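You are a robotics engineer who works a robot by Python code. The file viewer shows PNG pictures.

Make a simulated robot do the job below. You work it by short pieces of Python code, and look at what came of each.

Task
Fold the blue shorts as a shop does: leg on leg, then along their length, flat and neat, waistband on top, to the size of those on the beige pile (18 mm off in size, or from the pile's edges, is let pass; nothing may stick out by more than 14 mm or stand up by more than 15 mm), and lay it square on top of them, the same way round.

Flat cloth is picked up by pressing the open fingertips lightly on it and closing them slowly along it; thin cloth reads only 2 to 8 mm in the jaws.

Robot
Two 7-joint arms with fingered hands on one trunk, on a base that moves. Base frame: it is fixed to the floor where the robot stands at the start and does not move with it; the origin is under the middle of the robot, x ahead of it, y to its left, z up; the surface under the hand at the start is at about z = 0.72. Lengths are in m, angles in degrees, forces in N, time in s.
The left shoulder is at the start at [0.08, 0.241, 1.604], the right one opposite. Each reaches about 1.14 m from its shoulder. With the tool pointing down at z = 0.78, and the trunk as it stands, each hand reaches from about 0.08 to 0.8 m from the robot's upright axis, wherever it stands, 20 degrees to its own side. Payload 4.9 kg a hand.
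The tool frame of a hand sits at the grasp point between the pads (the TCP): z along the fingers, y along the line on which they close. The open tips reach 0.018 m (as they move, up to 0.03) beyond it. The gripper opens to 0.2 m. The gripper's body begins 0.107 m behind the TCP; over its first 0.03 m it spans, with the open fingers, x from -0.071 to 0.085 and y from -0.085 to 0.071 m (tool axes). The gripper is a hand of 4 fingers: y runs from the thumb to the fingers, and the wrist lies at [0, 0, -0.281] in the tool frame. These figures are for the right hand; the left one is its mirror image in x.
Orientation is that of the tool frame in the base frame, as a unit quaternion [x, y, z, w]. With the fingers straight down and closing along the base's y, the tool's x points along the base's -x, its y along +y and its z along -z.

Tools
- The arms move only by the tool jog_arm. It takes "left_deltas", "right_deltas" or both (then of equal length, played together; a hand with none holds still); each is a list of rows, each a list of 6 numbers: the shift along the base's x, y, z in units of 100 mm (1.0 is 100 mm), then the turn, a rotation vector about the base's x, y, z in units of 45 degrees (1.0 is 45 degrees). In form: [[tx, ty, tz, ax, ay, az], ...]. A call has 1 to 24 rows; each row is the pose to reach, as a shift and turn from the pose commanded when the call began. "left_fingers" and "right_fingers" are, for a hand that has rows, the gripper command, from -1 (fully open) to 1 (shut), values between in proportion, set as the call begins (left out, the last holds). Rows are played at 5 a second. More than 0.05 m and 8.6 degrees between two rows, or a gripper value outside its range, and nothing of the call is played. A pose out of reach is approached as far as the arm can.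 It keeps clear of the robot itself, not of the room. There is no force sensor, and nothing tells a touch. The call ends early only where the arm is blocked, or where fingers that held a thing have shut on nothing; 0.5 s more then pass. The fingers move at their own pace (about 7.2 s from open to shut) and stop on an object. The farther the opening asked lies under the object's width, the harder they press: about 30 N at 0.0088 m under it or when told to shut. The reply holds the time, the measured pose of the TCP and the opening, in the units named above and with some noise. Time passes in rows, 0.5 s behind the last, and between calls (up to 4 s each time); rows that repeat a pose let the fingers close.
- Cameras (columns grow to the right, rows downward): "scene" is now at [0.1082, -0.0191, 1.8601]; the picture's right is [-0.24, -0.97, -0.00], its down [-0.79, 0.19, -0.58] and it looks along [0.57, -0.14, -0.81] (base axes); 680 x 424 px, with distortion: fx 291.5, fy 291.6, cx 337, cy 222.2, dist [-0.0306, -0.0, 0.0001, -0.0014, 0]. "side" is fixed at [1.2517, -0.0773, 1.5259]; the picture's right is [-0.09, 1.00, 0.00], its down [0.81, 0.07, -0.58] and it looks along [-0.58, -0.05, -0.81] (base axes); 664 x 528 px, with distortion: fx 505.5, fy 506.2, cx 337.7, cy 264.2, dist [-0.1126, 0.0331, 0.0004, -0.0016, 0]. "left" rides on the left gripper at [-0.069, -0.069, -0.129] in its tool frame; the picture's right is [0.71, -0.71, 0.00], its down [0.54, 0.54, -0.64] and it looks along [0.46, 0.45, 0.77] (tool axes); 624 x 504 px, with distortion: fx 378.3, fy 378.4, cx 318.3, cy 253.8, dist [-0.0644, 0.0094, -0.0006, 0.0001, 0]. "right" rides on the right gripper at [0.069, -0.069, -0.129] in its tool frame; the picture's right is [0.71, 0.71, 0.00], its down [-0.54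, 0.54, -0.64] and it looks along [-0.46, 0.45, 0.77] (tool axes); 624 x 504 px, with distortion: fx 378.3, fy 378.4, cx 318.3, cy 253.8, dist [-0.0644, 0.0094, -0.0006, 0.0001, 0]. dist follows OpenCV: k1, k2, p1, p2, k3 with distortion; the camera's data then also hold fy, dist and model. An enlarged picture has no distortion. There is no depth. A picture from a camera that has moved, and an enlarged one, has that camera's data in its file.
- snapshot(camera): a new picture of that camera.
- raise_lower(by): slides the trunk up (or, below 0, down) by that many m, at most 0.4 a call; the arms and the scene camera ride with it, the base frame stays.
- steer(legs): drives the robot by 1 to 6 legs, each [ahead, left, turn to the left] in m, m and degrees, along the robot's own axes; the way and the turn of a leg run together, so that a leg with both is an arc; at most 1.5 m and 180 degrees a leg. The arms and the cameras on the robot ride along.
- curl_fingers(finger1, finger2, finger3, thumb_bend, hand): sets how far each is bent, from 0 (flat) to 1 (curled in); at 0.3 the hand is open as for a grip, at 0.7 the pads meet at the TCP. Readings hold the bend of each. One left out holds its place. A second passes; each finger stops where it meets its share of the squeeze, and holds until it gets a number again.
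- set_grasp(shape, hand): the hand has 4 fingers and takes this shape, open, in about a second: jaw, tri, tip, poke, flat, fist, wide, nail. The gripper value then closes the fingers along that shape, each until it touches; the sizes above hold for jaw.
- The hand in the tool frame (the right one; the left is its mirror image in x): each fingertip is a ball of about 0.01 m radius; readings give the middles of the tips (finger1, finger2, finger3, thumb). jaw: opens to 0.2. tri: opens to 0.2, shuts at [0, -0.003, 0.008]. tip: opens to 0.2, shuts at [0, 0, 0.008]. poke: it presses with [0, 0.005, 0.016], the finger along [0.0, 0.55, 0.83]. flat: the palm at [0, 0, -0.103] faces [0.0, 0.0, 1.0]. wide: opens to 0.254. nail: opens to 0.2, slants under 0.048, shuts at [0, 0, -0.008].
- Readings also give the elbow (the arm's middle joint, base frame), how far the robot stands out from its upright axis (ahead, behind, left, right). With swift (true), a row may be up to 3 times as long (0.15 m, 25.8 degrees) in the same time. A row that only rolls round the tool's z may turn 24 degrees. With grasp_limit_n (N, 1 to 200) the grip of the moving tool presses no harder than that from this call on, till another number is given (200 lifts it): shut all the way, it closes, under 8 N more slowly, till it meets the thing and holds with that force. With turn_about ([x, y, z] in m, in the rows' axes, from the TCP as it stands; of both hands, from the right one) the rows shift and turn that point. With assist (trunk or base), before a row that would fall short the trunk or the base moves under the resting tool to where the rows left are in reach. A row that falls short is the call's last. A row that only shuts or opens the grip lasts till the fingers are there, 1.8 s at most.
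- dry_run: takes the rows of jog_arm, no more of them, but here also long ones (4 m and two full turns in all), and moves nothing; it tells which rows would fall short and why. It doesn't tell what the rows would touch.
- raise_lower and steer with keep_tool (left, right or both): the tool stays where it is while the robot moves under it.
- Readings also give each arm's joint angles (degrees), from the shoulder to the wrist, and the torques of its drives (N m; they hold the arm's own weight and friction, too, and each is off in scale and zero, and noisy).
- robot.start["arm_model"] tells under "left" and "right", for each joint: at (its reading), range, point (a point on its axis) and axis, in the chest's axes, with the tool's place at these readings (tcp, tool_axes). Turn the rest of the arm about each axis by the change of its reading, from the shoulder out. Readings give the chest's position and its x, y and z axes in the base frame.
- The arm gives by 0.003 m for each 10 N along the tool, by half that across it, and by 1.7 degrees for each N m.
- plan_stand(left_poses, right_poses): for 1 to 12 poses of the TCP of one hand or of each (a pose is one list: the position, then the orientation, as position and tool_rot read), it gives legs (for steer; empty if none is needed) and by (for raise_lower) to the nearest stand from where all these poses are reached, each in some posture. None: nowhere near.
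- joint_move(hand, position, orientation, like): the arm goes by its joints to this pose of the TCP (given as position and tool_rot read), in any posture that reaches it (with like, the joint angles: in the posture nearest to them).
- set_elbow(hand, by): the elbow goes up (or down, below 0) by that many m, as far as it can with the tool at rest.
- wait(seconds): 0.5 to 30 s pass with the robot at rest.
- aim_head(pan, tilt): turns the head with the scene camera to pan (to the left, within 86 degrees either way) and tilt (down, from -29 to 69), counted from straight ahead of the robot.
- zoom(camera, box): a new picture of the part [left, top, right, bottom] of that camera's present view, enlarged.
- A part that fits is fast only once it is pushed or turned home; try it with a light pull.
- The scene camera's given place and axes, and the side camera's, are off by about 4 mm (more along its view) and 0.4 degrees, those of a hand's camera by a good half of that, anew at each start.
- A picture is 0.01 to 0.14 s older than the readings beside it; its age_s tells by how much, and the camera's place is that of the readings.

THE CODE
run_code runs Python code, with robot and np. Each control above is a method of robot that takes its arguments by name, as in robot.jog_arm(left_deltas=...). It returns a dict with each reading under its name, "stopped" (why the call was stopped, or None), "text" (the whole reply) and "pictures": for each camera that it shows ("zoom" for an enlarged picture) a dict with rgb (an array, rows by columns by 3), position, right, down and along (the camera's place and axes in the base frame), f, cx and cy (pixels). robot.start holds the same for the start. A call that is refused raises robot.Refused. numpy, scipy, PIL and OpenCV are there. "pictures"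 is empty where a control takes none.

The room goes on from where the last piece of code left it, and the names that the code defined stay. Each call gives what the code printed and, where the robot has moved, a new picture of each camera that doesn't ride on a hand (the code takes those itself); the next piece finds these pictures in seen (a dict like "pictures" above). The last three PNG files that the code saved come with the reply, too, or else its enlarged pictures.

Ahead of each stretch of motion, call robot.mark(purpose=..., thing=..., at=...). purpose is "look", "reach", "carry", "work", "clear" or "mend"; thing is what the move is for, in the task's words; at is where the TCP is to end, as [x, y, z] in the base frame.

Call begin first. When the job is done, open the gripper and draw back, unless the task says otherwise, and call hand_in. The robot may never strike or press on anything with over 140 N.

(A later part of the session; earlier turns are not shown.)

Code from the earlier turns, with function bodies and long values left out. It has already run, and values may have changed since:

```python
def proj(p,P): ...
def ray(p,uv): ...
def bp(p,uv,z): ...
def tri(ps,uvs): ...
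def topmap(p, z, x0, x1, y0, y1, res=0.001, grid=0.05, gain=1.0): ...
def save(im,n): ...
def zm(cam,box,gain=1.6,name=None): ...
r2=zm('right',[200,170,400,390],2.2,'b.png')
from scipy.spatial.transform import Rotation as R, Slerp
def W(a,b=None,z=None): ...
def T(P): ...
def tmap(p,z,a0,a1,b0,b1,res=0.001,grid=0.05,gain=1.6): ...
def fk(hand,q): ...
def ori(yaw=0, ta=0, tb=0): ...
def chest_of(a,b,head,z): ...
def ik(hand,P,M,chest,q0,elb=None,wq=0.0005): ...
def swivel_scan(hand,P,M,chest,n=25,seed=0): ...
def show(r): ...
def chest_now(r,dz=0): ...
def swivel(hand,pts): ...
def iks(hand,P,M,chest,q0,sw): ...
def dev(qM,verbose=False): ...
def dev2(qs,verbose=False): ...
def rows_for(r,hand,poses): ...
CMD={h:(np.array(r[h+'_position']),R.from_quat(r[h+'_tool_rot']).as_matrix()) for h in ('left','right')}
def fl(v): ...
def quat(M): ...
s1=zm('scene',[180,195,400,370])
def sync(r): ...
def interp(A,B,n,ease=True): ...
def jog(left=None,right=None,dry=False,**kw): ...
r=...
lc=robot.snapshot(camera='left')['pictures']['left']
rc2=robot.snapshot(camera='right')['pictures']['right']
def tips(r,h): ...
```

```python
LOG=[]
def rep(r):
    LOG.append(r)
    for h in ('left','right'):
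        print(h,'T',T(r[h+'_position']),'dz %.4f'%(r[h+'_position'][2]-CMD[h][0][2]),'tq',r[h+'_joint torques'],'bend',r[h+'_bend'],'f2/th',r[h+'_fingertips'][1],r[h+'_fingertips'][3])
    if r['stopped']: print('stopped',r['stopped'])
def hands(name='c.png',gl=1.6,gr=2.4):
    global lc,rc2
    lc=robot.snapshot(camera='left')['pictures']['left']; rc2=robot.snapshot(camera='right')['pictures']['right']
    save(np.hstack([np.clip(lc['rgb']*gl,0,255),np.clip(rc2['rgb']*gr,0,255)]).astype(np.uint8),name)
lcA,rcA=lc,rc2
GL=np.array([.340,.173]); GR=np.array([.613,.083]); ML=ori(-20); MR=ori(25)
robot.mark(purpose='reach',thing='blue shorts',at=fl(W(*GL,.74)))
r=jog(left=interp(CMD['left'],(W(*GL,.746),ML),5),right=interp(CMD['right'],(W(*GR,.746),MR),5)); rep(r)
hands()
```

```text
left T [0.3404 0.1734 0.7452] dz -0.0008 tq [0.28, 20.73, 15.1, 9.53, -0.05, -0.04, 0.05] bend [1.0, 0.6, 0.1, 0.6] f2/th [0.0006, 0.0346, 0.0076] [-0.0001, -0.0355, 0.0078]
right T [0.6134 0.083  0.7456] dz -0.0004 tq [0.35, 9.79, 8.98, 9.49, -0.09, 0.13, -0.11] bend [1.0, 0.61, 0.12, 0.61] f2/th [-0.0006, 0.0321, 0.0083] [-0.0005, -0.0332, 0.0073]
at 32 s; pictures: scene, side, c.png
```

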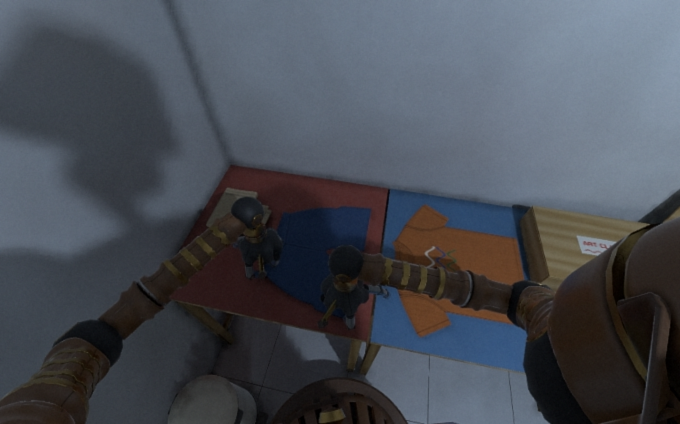

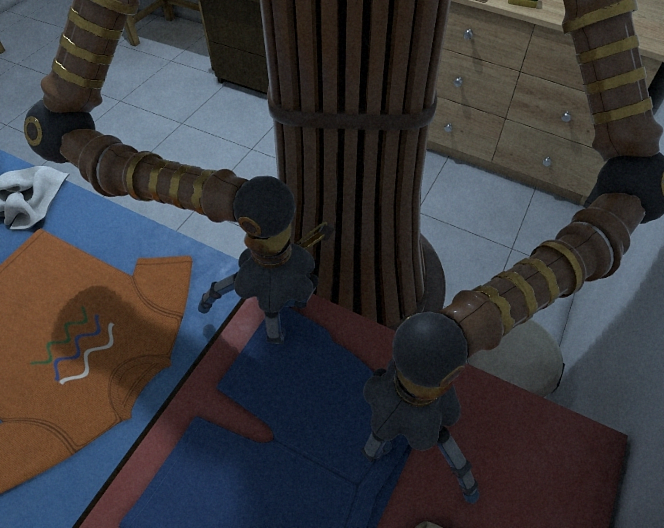

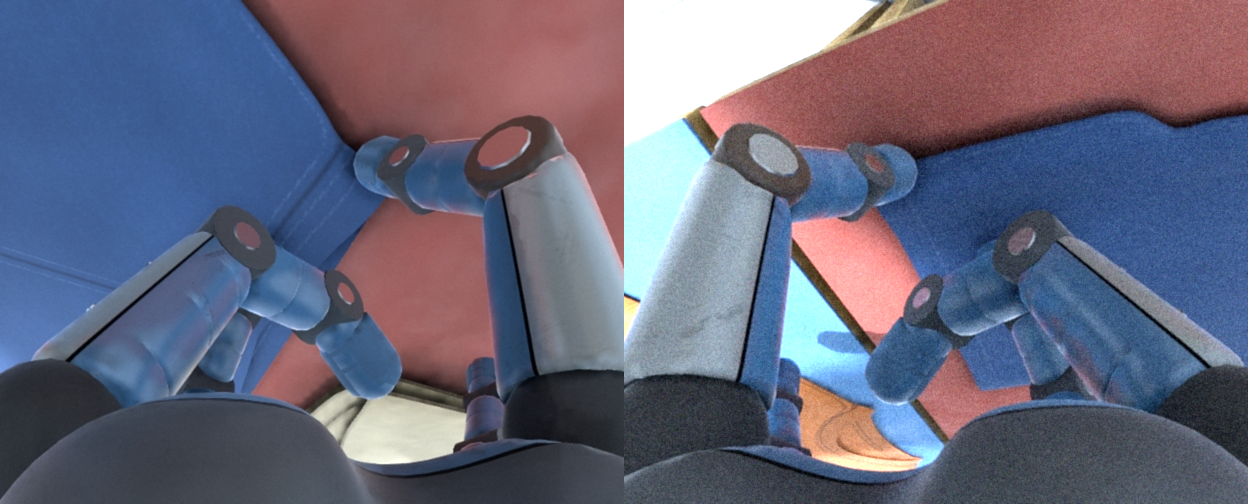

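```python
def jac(h,r):
    q=np.array(r[h+'_joint angles']); c,Rc=chest_now(r); J=np.zeros((3,7)); p0=fk(h,q)[0]
    for i in range(7):
        d=q.copy(); d[i]+=0.1; J[:,i]=Rc@(fk(h,d)[0]-p0)/np.radians(0.1)
    return J
def fz(h,r,r0):
    J=jac(h,r); dt=np.array(r[h+'_joint torques'])-np.array(r0[h+'_joint torques'])
    return -float(J[2]@dt/(J[2]@J[2]))
r0=r; zz={'left':.746,'right':.746}
for z in (.741,.738):
    r=jog(left=[(W(*GL,z),ML)],right=[(W(*GR,z),MR)]); rep(r); f=[fz(h,r,r0) for h in ('left','right')]; print(z,f)
    if max(f)>5: break
hands()
```

```text
left T [0.3402 0.1736 0.7414] dz 0.0004 tq [0.41, 20.04, 14.0, 8.71, -0.07, -0.25, -0.03] bend [1.0, 0.6, 0.1, 0.6] f2/th [0.0006, 0.0346, 0.0076] [-0.0001, -0.0355, 0.0078]
right T [0.6131 0.0826 0.741 ] dz 0.0000 tq [0.76, 11.16, 8.32, 9.12, -0.02, -0.03, 0.0] bend [1.0, 0.61, 0.12, 0.61] f2/th [-0.0006, 0.0321, 0.0083] [-0.0005, -0.0332, 0.0073]
0.741 [2.8694108179497735, 1.57342810859354]
left T [0.3404 0.1743 0.7404] dz 0.0024 tq [0.79, 18.8, 11.56, 6.5, -0.04, -0.76, 0.02] bend [1.0, 0.6, 0.1, 0.6] f2/th [0.0, 0.0346, 0.0075] [-0.0001, -0.0355, 0.0078]
right T [0.613  0.0826 0.7397] dz 0.0017 tq [0.43, 10.18, 6.57, 6.9, 0.37, -0.03, -0.09] bend [1.0, 0.61, 0.12, 0.61] f2/th [0.0003, 0.0323, 0.0068] [-0.0001, -0.0327, 0.008]
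0.738 [9.3445529502084, 8.453494173653231]
at 33 s; pictures: scene, side, c.png
```

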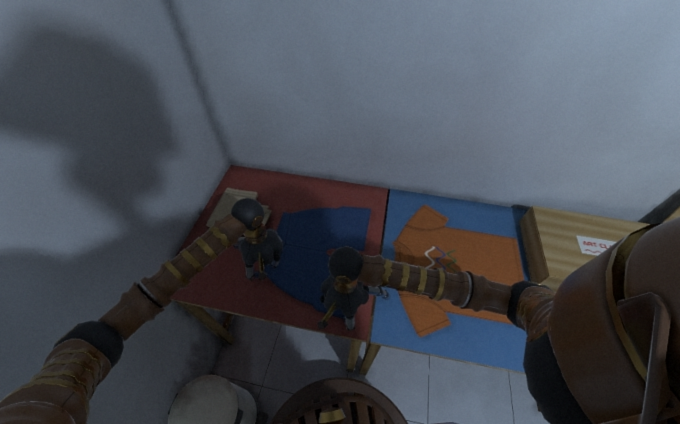

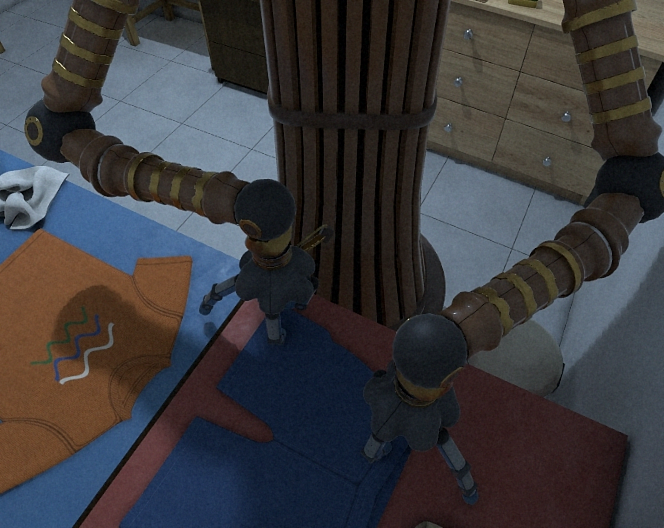

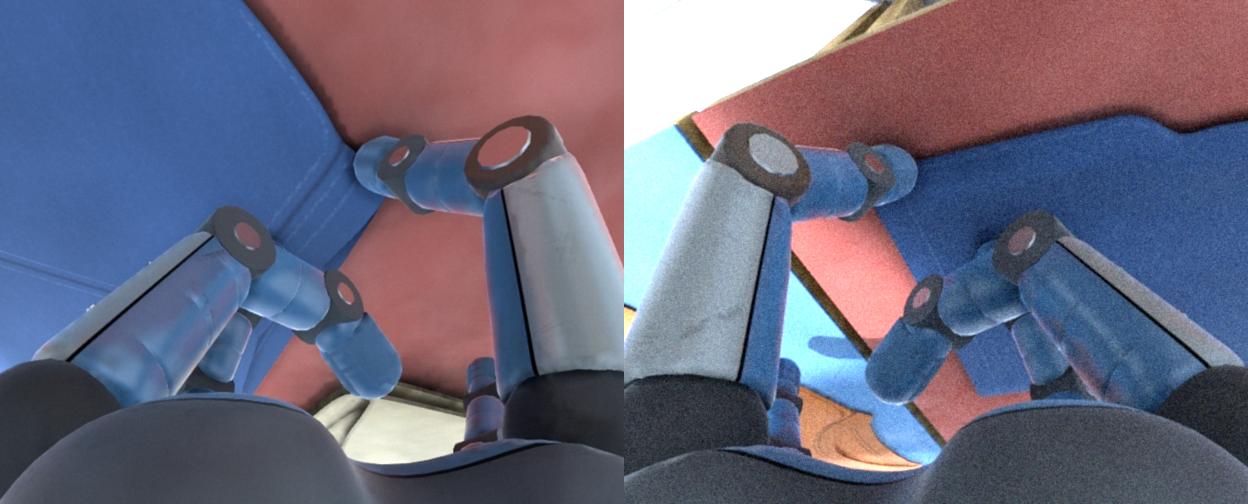

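```python
robot.mark(purpose='work',thing='blue shorts',at=fl(W(*GL,.74)))
for b in (0.63,0.655):
    for h in ('left','right'):
        r=robot.curl_fingers(hand=h,finger2=b,thumb_bend=b)
    rep(r); print([fz(h,r,r0) for h in ('left','right')])
hands()
```

```text
left T [0.3404 0.1745 0.7403] dz 0.0023 tq [0.53, 19.62, 11.76, 6.73, -0.04, -0.89, 0.03] bend [1.0, 0.64, 0.1, 0.63] f2/th [-0.0013, 0.0259, 0.0083] [-0.0002, -0.0248, 0.0069]
right T [0.6124 0.0835 0.7398] dz 0.0018 tq [0.41, 10.33, 7.51, 7.15, 0.79, -0.39, -0.08] bend [1.0, 0.63, 0.12, 0.64] f2/th [0.0001, 0.0264, 0.0083] [0.0002, -0.0237, 0.0058]
[7.9884119798641375, 6.672437046526451]
left T [0.3406 0.1743 0.7401] dz 0.0021 tq [0.88, 19.76, 12.38, 6.88, -0.13, -0.86, 0.08] bend [1.0, 0.66, 0.1, 0.65] f2/th [-0.0009, 0.0205, 0.0068] [-0.0003, -0.0216, 0.007]
right T [0.6121 0.0837 0.7398] dz 0.0018 tq [-0.12, 10.34, 6.49, 7.4, 0.8, -0.49, -0.02] bend [1.0, 0.65, 0.12, 0.66] f2/th [-0.0001, 0.0221, 0.0078] [0.0, -0.0207, 0.0068]
[6.978539935972512, 7.535573702064618]
at 37 s; pictures: scene, side, c.png
```

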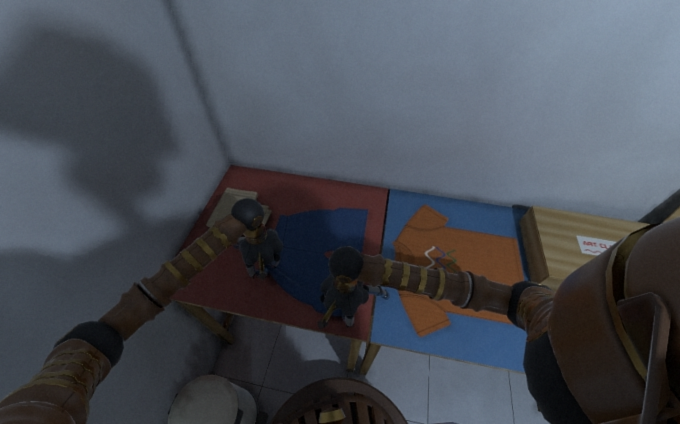

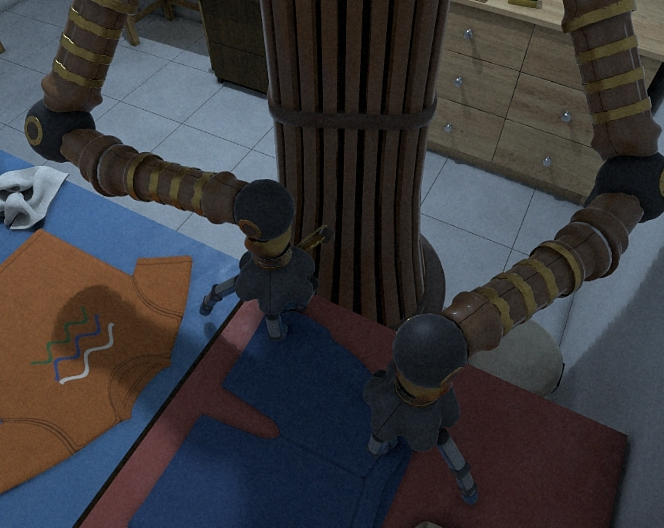

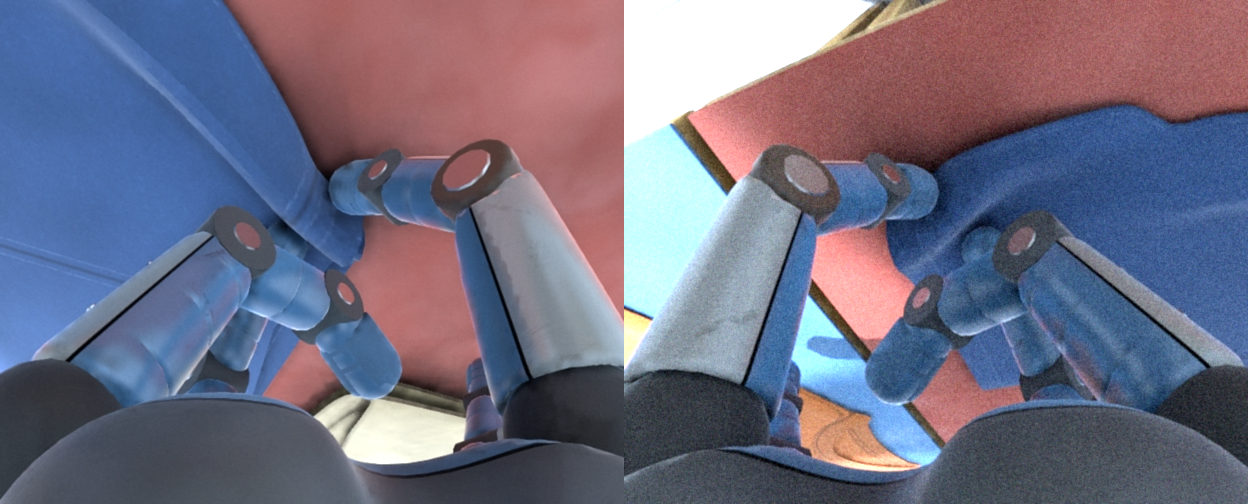

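```python
for b in (0.685,0.74):
    for h in ('left','right'):
        r=robot.curl_fingers(hand=h,finger2=b,thumb_bend=b)
    rep(r); print([fz(h,r,r0) for h in ('left','right')],r['left_finger_gap'],r['right_finger_gap'])
hands()
s1=zm('scene',[180,170,400,350]); sd=robot.snapshot(camera='side')['pictures']['side']
save(np.hstack([tmap(s1,0.722,0.2,0.75,-0.0,0.55,res=0.0009,gain=2.5),tmap(sd,0.722,0.2,0.75,0,0.55,res=0.0009,gain=2.5)]),'a.png')
```

```text
left T [0.3407 0.1741 0.7399] dz 0.0019 tq [0.93, 20.06, 12.58, 6.82, -0.2, -0.7, 0.05] bend [1.0, 0.69, 0.1, 0.69] f2/th [-0.0018, 0.0128, 0.0067] [-0.0001, -0.0131, 0.0066]
right T [0.6118 0.0839 0.7404] dz 0.0024 tq [0.38, 10.4, 5.6, 6.86, 0.94, -0.69, 0.02] bend [1.0, 0.68, 0.12, 0.69] f2/th [0.0014, 0.0139, 0.0076] [0.0004, -0.0131, 0.0066]
[6.498340532227819, 9.806028862309194] 0.0554 0.055
left T [0.3407 0.1736 0.7407] dz 0.0027 tq [0.45, 19.77, 12.46, 6.34, -0.35, -0.23, 0.03] bend [1.0, 0.69, 0.1, 0.7] f2/th [-0.0007, 0.012, 0.0086] [0.0002, -0.0103, 0.0075]
right T [0.612  0.0832 0.7401] dz 0.0021 tq [1.05, 9.8, 6.81, 7.05, 0.51, -0.58, -0.07] bend [1.0, 0.69, 0.12, 0.7] f2/th [0.0021, 0.0121, 0.0085] [0.0001, -0.0085, 0.0072]
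[7.458903479831187, 7.824905961271319] 0.056 0.0546
at 41 s; pictures: scene, side, c.png, a.png
```

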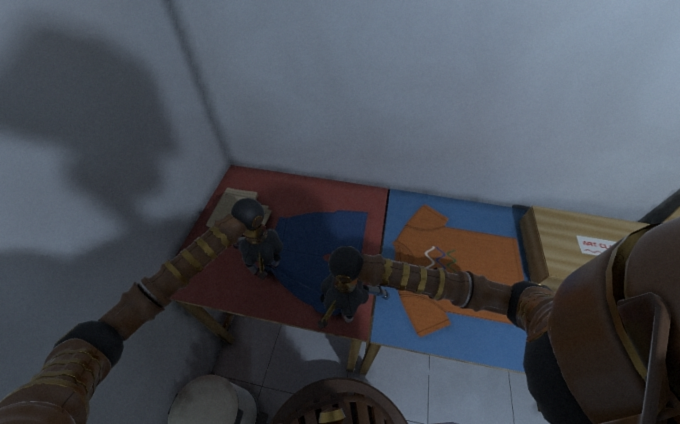

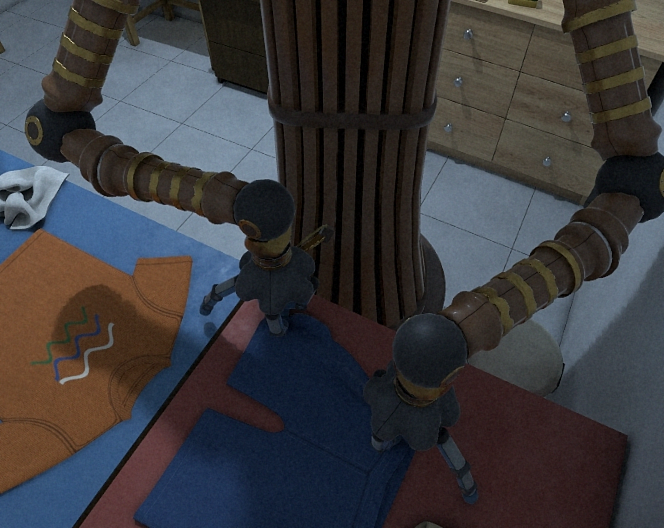

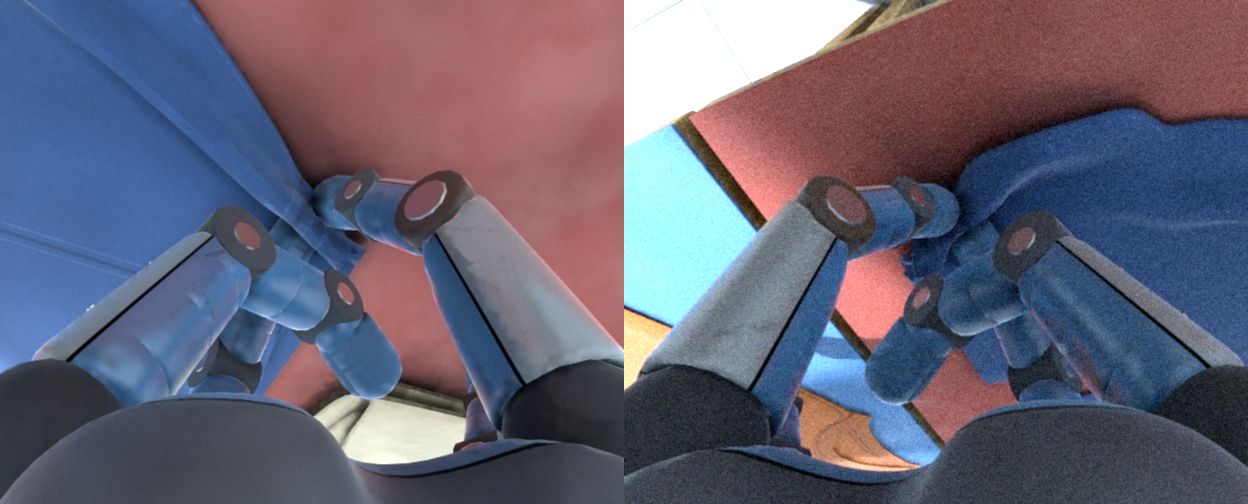

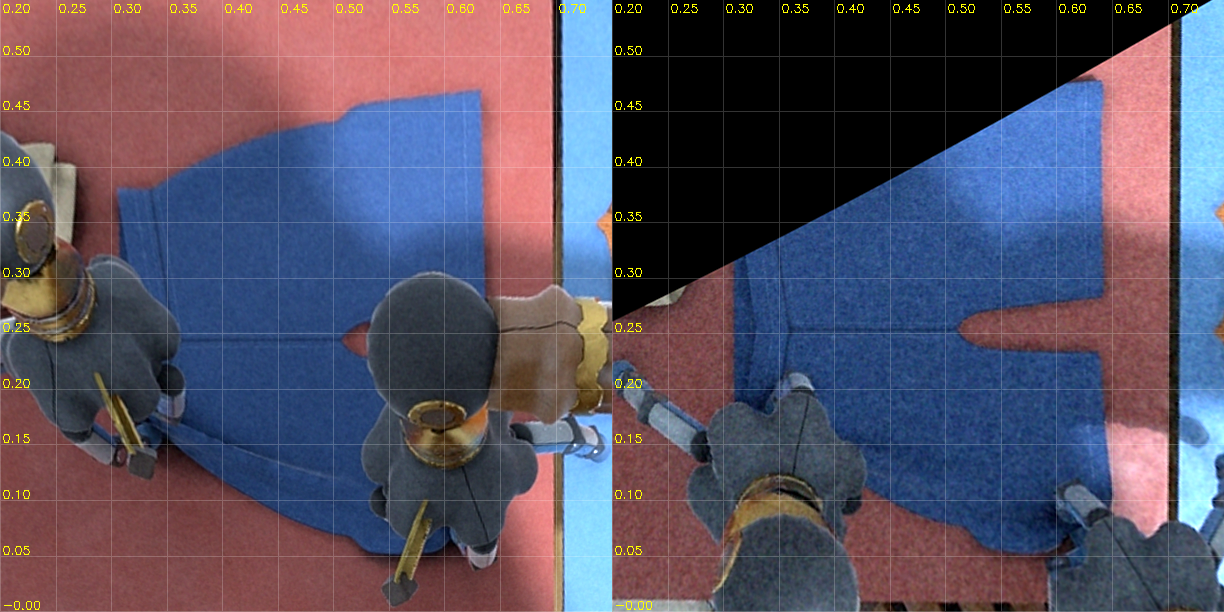

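```python
bc=0.249
def arc(h,th):
    t=np.radians(th); s=th/180
    if h=='left':
        b0,Re,a=.174,.075,.340; M=ori(-20+40*s,-8*s,8*s); H=0.072
    else:
        b0,Re,a=.083,.166,.613; M=ori(25-50*s,-8*s,0); H=0.145
    return (W(a,bc-Re*np.cos(t),0.741+H*np.sin(t)+0.012*s),M)
robot.mark(purpose='work',thing='blue shorts',at=fl(arc('right',180)[0]))
ths=[3,8,15,24,34,45,56,67,78,88,95]
print(jog(left=[arc('left',t) for t in list(range(10,181,10))],right=[arc('right',t) for t in list(range(10,181,10))],dry=True)['text'])
r=jog(left=[arc('left',t) for t in ths],right=[arc('right',t) for t in ths]); rep(r); show(r)
def views(z=0.722,box=(0.2,0.75,0.0,0.55),name='a.png'):
    global s1,sd
    s1=robot.zoom(camera='scene',box=[180,170,400,350])['pictures']['zoom']; sd=robot.snapshot(camera='side')['pictures']['side']
    save(np.hstack([tmap(s1,z,*box,res=0.0009,gain=2.5),tmap(sd,z,*box,res=0.0009,gain=2.5)]),name)
hands(); views(); zm('side',[130,260,450,528],2.5,'b.png');
```

```text
every row is in reach
left fingertips at the last pose, as now bent (base frame): [[1.143, -0.04, 0.813], [1.148, -0.055, 0.743], [1.145, 0.08, 0.785], [1.126, -0.053, 0.745]]
right fingertips at the last pose, as now bent (base frame): [[1.106, -0.363, 0.812], [1.126, -0.35, 0.743], [1.019, -0.436, 0.769], [1.111, -0.336, 0.747]]
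left T [0.3397 0.2561 0.8182] dz -0.0009 tq [0.64, 27.37, 16.21, 8.51, -0.15, -0.39, -0.03] bend [1.0, 0.69, 0.1, 0.7] f2/th [-0.0007, 0.012, 0.0086] [0.0002, -0.0103, 0.0075]
right T [0.6133 0.2633 0.891 ] dz -0.0008 tq [0.96, 22.38, 15.81, 5.26, 0.15, -0.21, 0.04] bend [1.0, 0.69, 0.12, 0.7] f2/th [0.0021, 0.0121, 0.0085] [0.0001, -0.0085, 0.0072]
left T [0.3397 0.2561 0.8182] gap 0.056 q [24.2, 50.7, -77.0, 85.4, 47.5, -102.5, 29.1] elb [ 0.1915 -0.1066  1.077 ]
right T [0.6133 0.2633 0.891 ] gap 0.0546 q [54.1, 62.3, -94.8, 114.2, 67.0, -97.3, 86.8] elb [1.0214 0.2073 1.142 ]
stopped None clock 44.0 base [0.3969, -0.1286, 3.1] chest [0.4031, -0.127, 1.353]
at 44 s; pictures: scene, side, c.png, a.png, b.png
```

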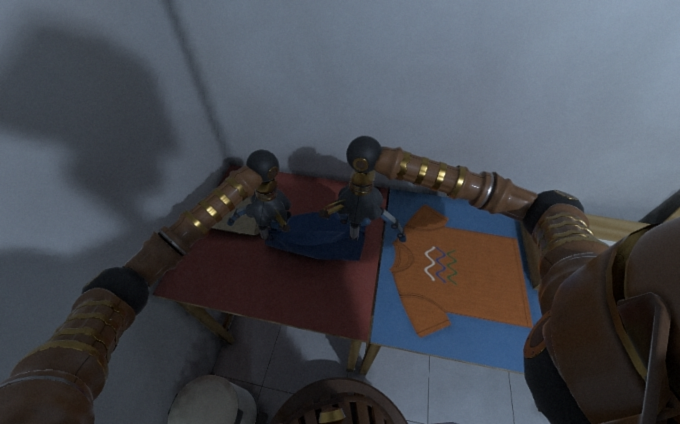

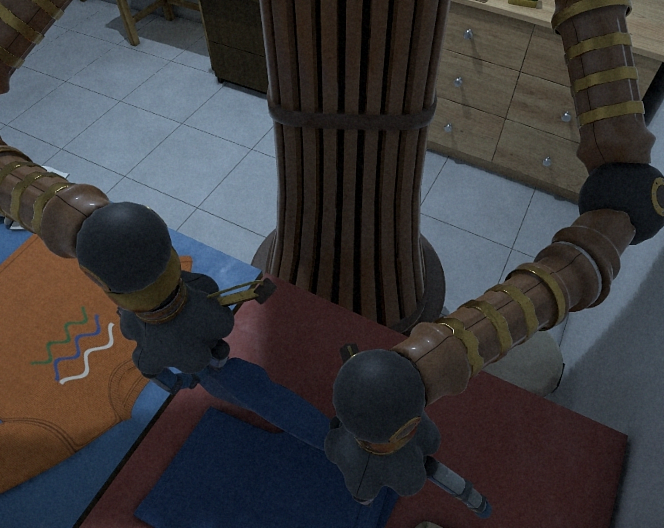

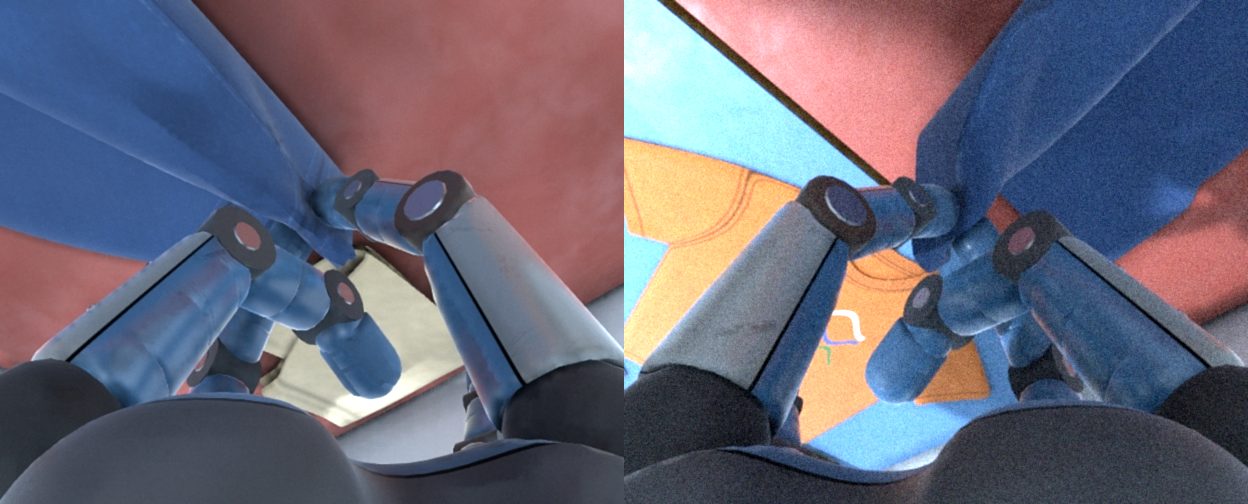

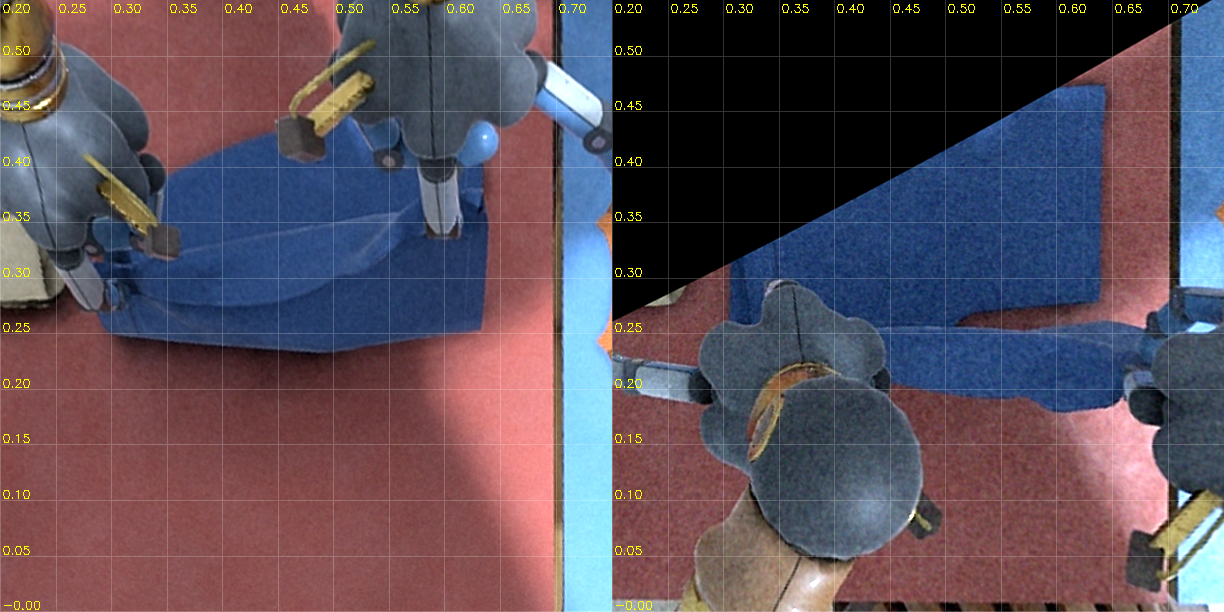

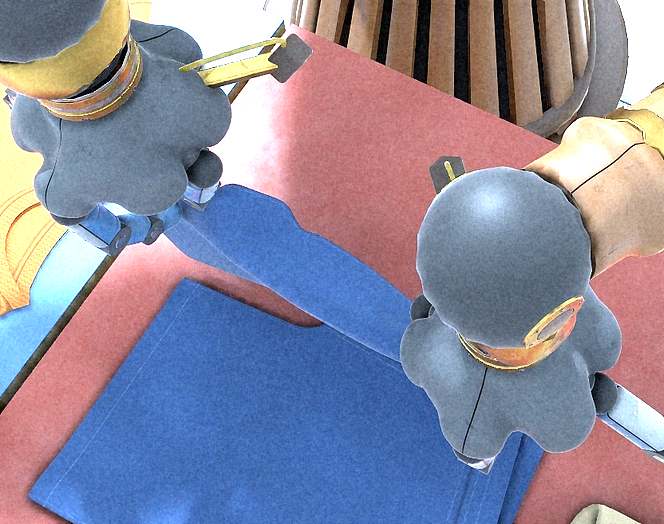

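```python
ths=[103,113,124,135,146,156,164,170]
r=jog(left=[arc('left',t) for t in ths],right=[arc('right',t) for t in ths]); rep(r); show(r)
hands(); views(); zm('scene',[230,170,390,290],2.5,'b.png');
```

```text
left T [0.34   0.3235 0.764 ] dz -0.0008 tq [1.07, 32.26, 13.16, 7.6, -0.3, -0.79, 0.05] bend [1.0, 0.69, 0.1, 0.7] f2/th [-0.0021, 0.0124, 0.0083] [0.0002, -0.0103, 0.0075]
right T [0.6127 0.4129 0.7762] dz -0.0013 tq [2.3, 27.79, 14.69, 4.79, -0.02, -0.54, -0.05] bend [1.0, 0.69, 0.12, 0.7] f2/th [0.0028, 0.0121, 0.0084] [0.0001, -0.0085, 0.0072]
left T [0.34   0.3235 0.764 ] gap 0.056 q [8.7, 53.7, -71.1, 60.0, 45.7, -95.6, 38.4] elb [ 0.2586 -0.0381  1.1   ]
right T [0.6127 0.4129 0.7762] gap 0.0547 q [44.2, 59.1, -90.2, 78.3, 66.3, -87.7, 82.6] elb [0.9532 0.2182 1.124 ]
stopped None clock 46.3 base [0.3969, -0.1286, 3.1] chest [0.4042, -0.1274, 1.3535]
at 46 s; pictures: scene, side, c.png, a.png, b.png
```

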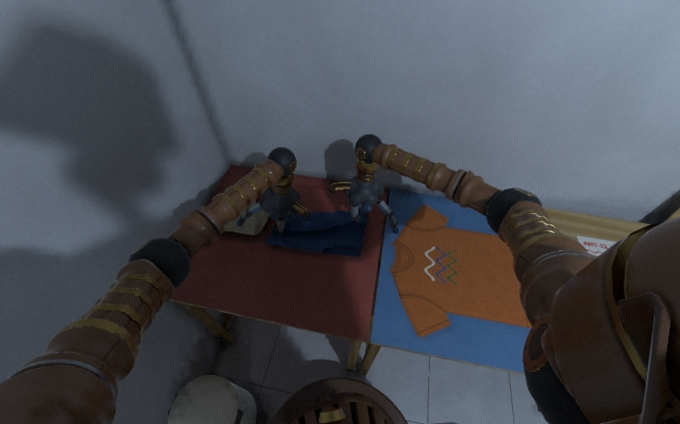

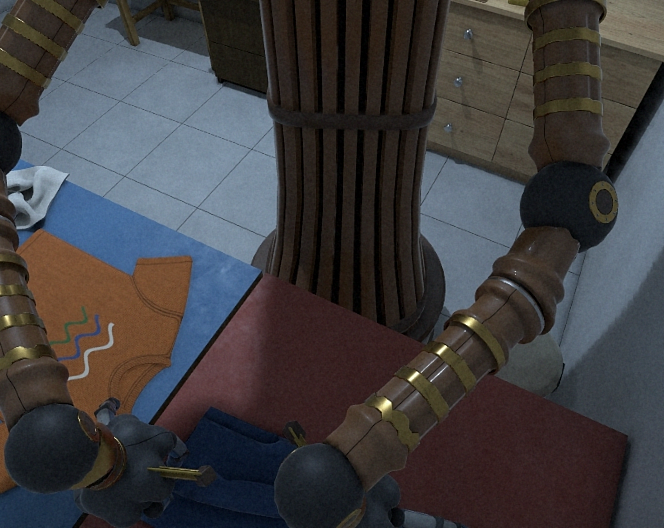

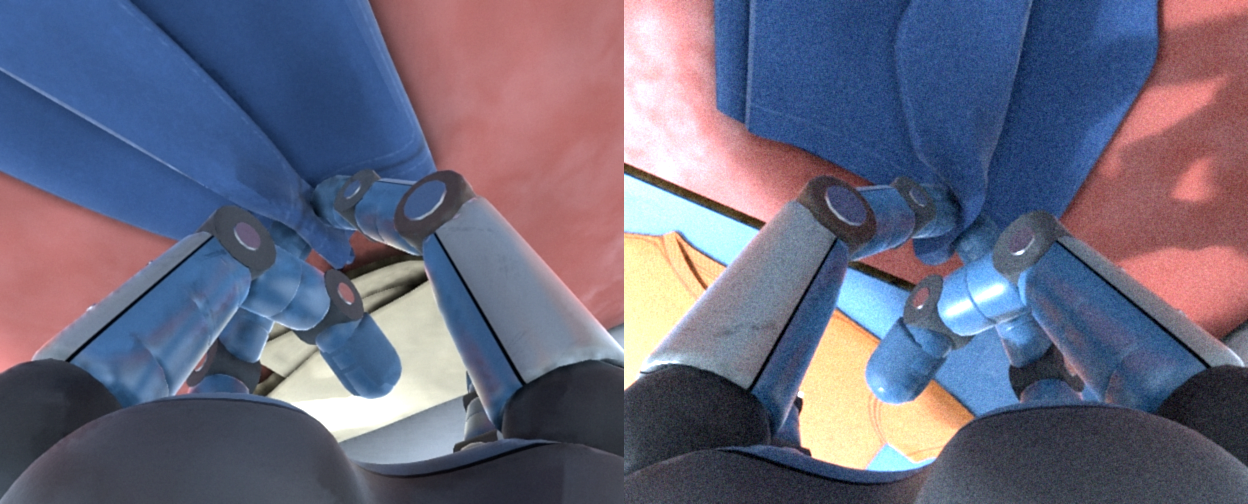

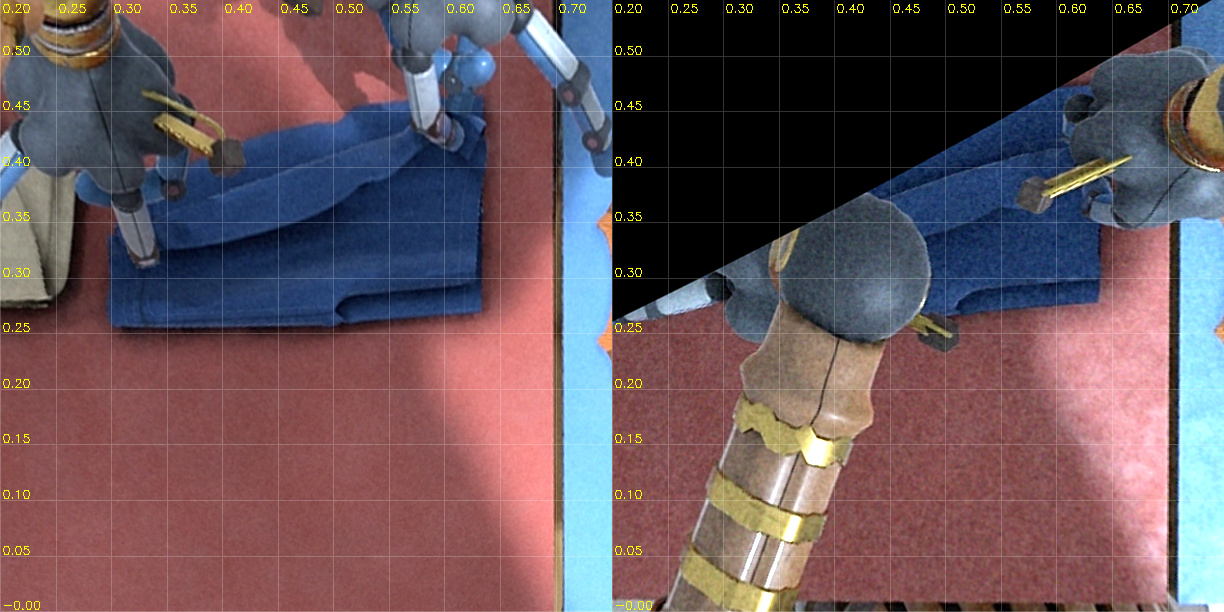

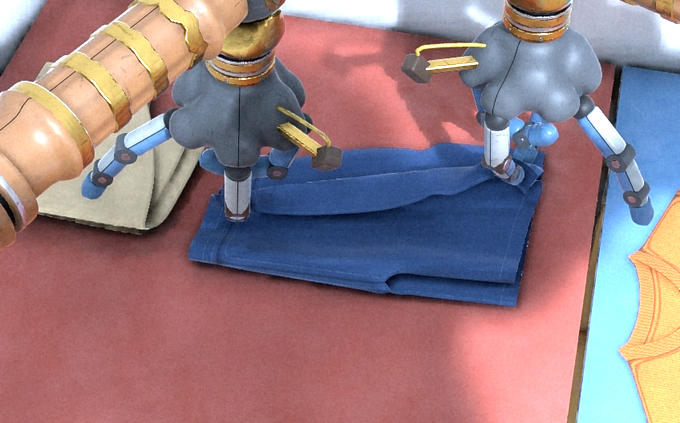

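```python
sA=zm('scene',[290,225,380,275],2.5,'a.png')
dA=zm('side',[160,390,310,510],2.8,'b.png')
hA=zm('left',[250,0,470,190],2.0,'c.png')
```

```text
at 46 s; pictures: a.png, b.png, c.png
```

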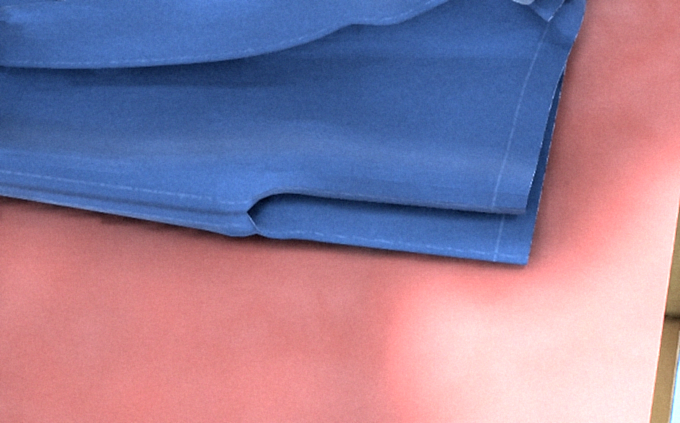

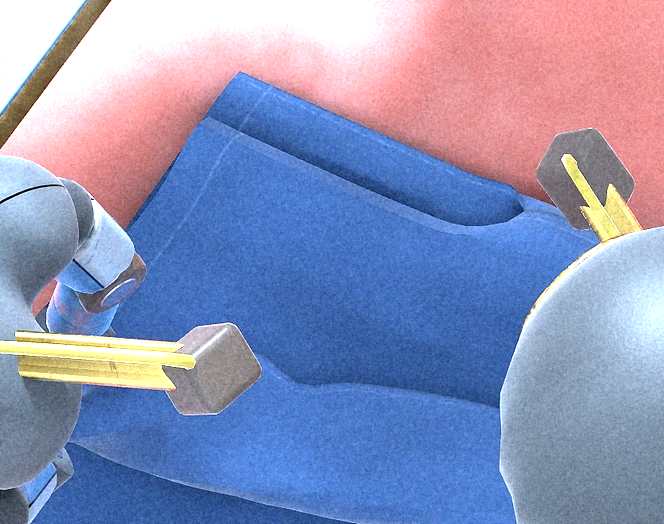

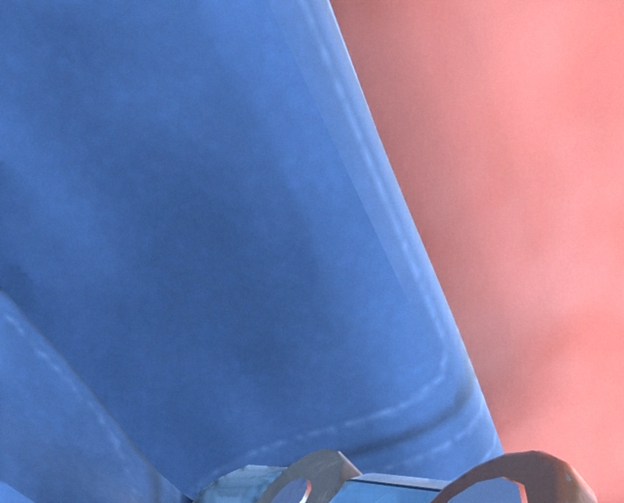

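```python
for n,u1,u2 in (('top hem in',(526,213),(205,118)),('bot hem in',(527,264),(240,72)),('crotch',(256,234),(522,194))):
    X,e=tri([sA,dA],[u1,u2]); print(n,T(X),e)
print(T(bp(rc2,[(124,133),(92,110)],0.73)),T(bp(rc2,[(124,133),(92,110)],0.722)))
```

```text
top hem in [0.6327 0.2984 0.7224] [array([ 8.9, -3.7]), array([11.7,  0.6])]
bot hem in [0.6361 0.2758 0.7138] [array([ 6.3, -2.6]), array([8. , 0.5])]
crotch [0.5099 0.265  0.7148] [array([ 6.5, -2.1]), array([8.2, 0.2])]
[[0.6322 0.303  0.73  ]
 [0.6272 0.285  0.73  ]] [[0.6372 0.299  0.722 ]
 [0.6319 0.2802 0.722 ]]
at 46 s; pictures: none, as the robot has not moved
```

```python
robot.mark(purpose='mend',thing='blue shorts',at=fl(W(.615,.39,.776)))
ML2=ori(15,-8,8); MR2=ori(-18,-8,0)
upL=(W(.340,.268,.813),ori(5,-5,5)); upR=(W(.614,.276,.890),ori(-5,-5,0))
r=jog(left=interp(CMD['left'],upL,7),right=interp(CMD['right'],upR,7)); show(r)
sA=zm('scene',[250,200,390,288],2.5,'a.png')
dA=zm('side',[160,380,310,500],2.8,'b.png')
hands()
```

```text
left T [0.3398 0.2685 0.8115] gap 0.056 q [21.2, 51.2, -75.7, 81.2, 47.1, -102.1, 32.1] elb [ 0.2029 -0.0922  1.082 ]
right T [0.6132 0.2751 0.8891] gap 0.0547 q [53.6, 62.0, -93.8, 111.8, 67.5, -97.6, 88.5] elb [1.0179 0.208  1.141 ]
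stopped None clock 48.8 base [0.3969, -0.1286, 3.1] chest [0.4031, -0.1271, 1.3535]
at 50 s; pictures: scene, side, a.png, b.png, c.png
```

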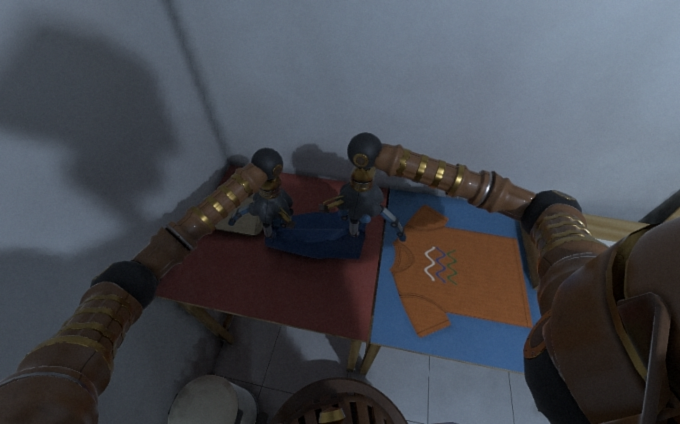

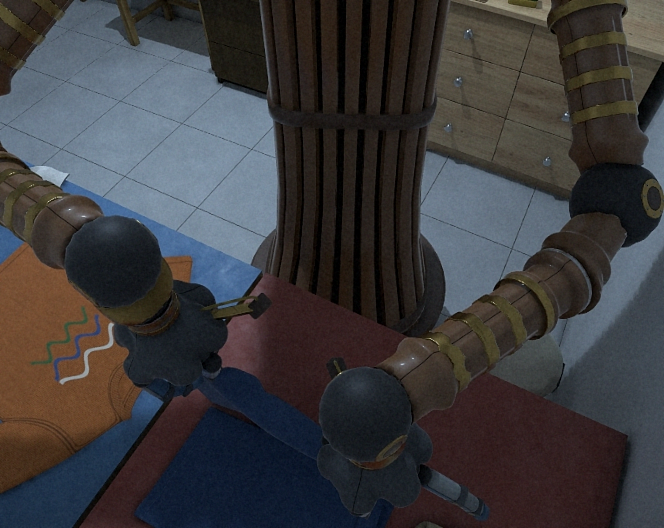

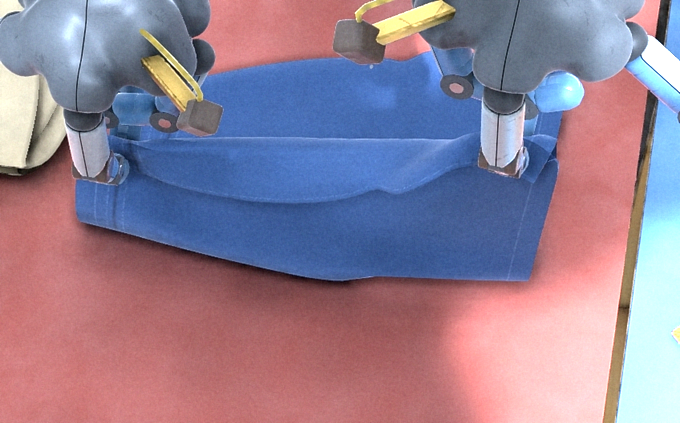

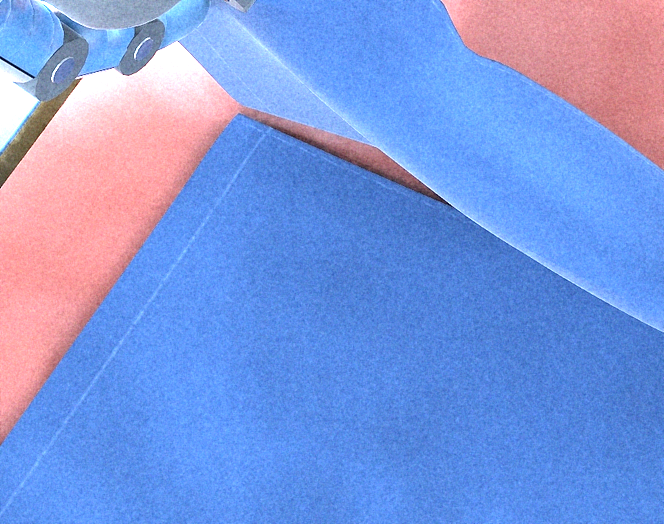

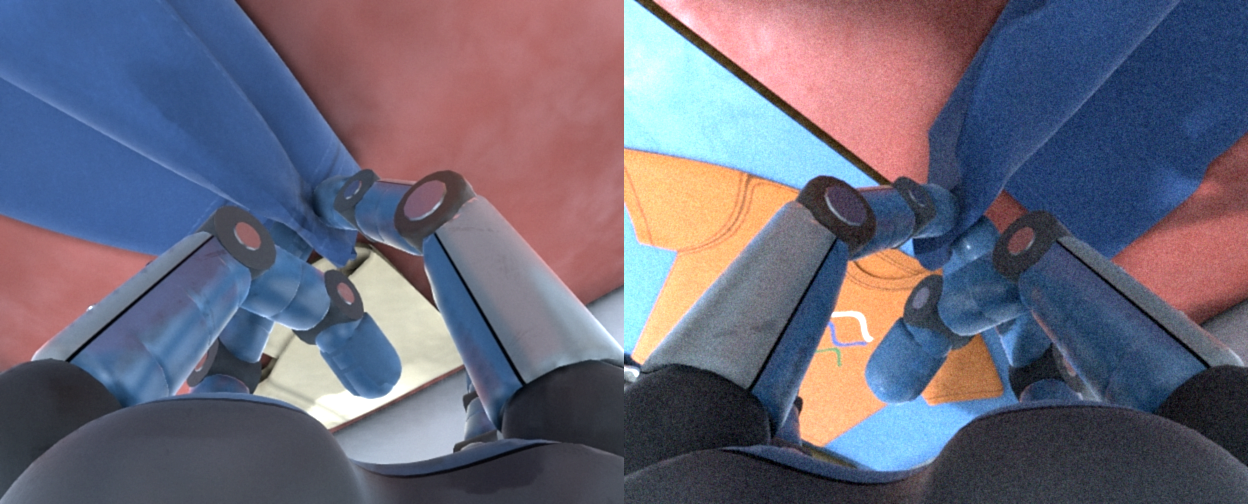

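```python
X,e=tri([sA,dA],[(529,281),(243,106)]); print(T(X),e)
robot.mark(purpose='work',thing='blue shorts',at=fl(W(.615,.39,.776)))
dnL=(W(.340,.314,.764),ML2); dnR=(W(.615,.388,.778),MR2)
r=jog(left=interp(CMD['left'],dnL,9),right=interp(CMD['right'],dnR,9)); show(r)
sA=zm('scene',[250,200,390,288],2.5,'a.png')
dA=zm('side',[160,390,310,510],2.8,'b.png')
hands()
```

```text
[0.6363 0.2714 0.7115] [array([ 5.6, -2.3]), array([11. ,  0.6])]
left T [0.3393 0.3143 0.7626] gap 0.056 q [9.8, 53.3, -72.2, 61.8, 45.4, -96.4, 36.4] elb [ 0.2545 -0.0441  1.096 ]
right T [0.6142 0.3872 0.7772] gap 0.0547 q [46.6, 58.5, -92.0, 83.1, 66.0, -88.2, 81.2] elb [0.9679 0.2114 1.118 ]
stopped None clock 52.1 base [0.3969, -0.1286, 3.1] chest [0.4036, -0.1273, 1.3535]
at 52 s; pictures: scene, side, a.png, b.png, c.png
```

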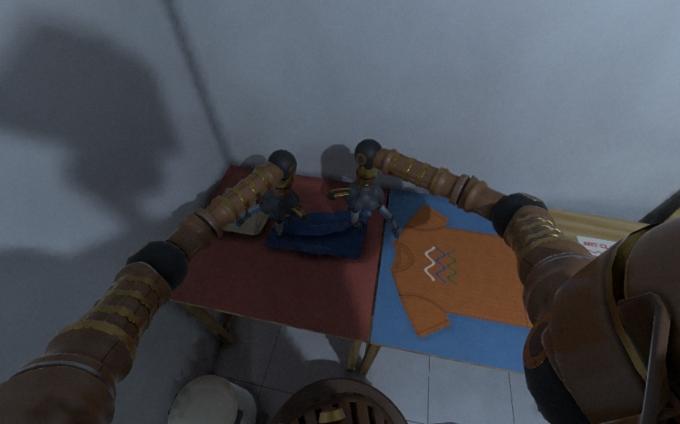

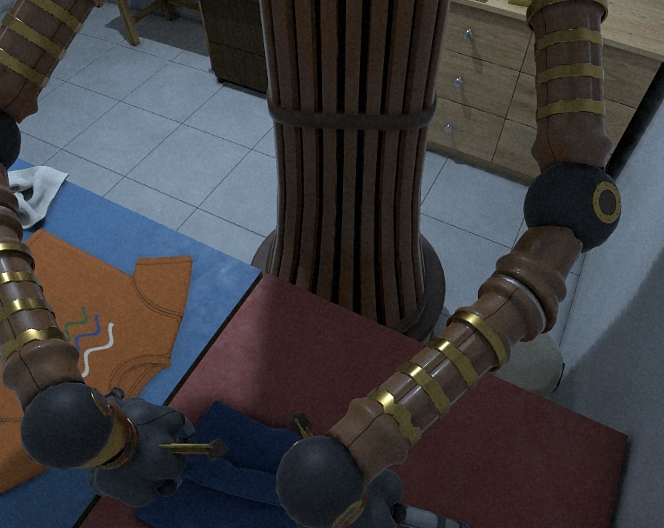

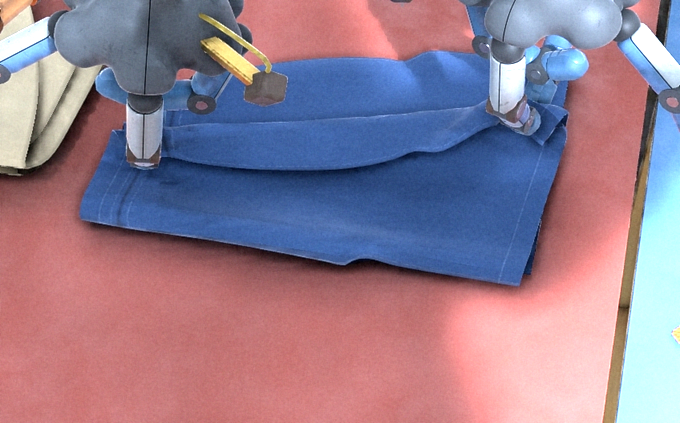

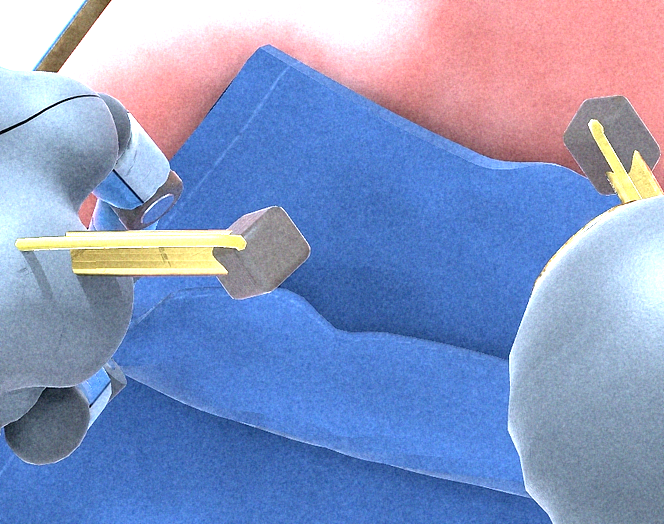

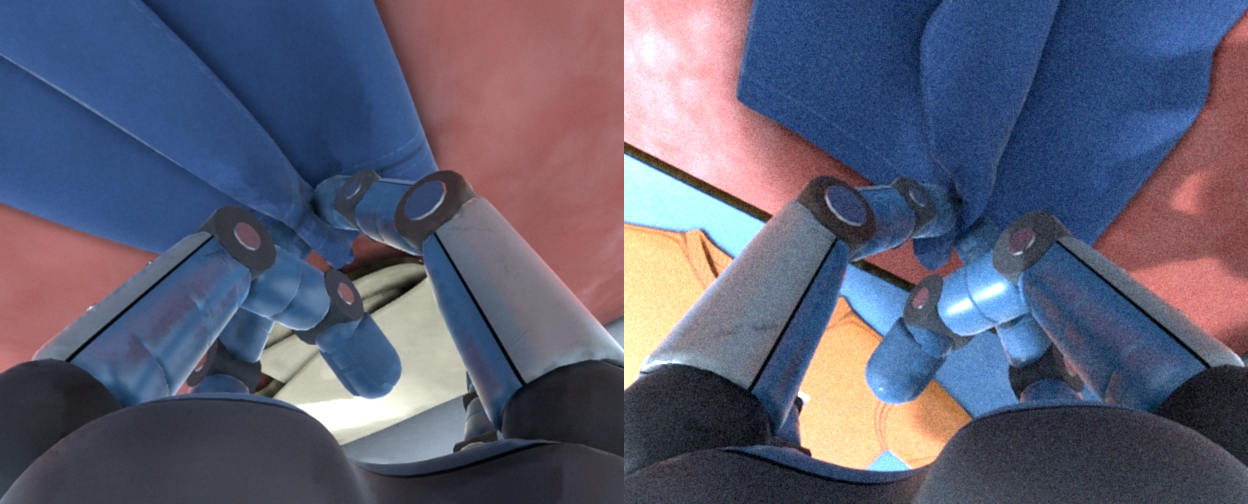

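```python
X,e=tri([sA,dA],[(520,285),(264,46)]); print('top hem in',T(X),e)
X,e=tri([sA,rc2],[(520,285),(114,97)]); print('top hem in (r)',T(X),e)
X,e=tri([dA,rc2],[(264,46),(114,97)]); print('top hem in (r)',T(X),e)
save(tmap(lc,0.728,0.28,0.58,0.2,0.47,res=0.0004,grid=0.02,gain=2),'a.png')
save(tmap(rc2,0.724,0.40,0.70,0.23,0.50,res=0.0004,grid=0.02,gain=2.5),'b.png')
```

```text
top hem in [0.6308 0.263  0.7186] [array([ 5.6, -2.2]), array([11.1,  0.6])]
top hem in (r) [0.6293 0.2623 0.718 ] [array([ 3.3, -1.3]), array([-0.8, -5.2])]
top hem in (r) [0.6332 0.2642 0.7189] [array([4.4, 0.4]), array([0.5, 3.5])]
at 52 s; pictures: a.png, b.png
```

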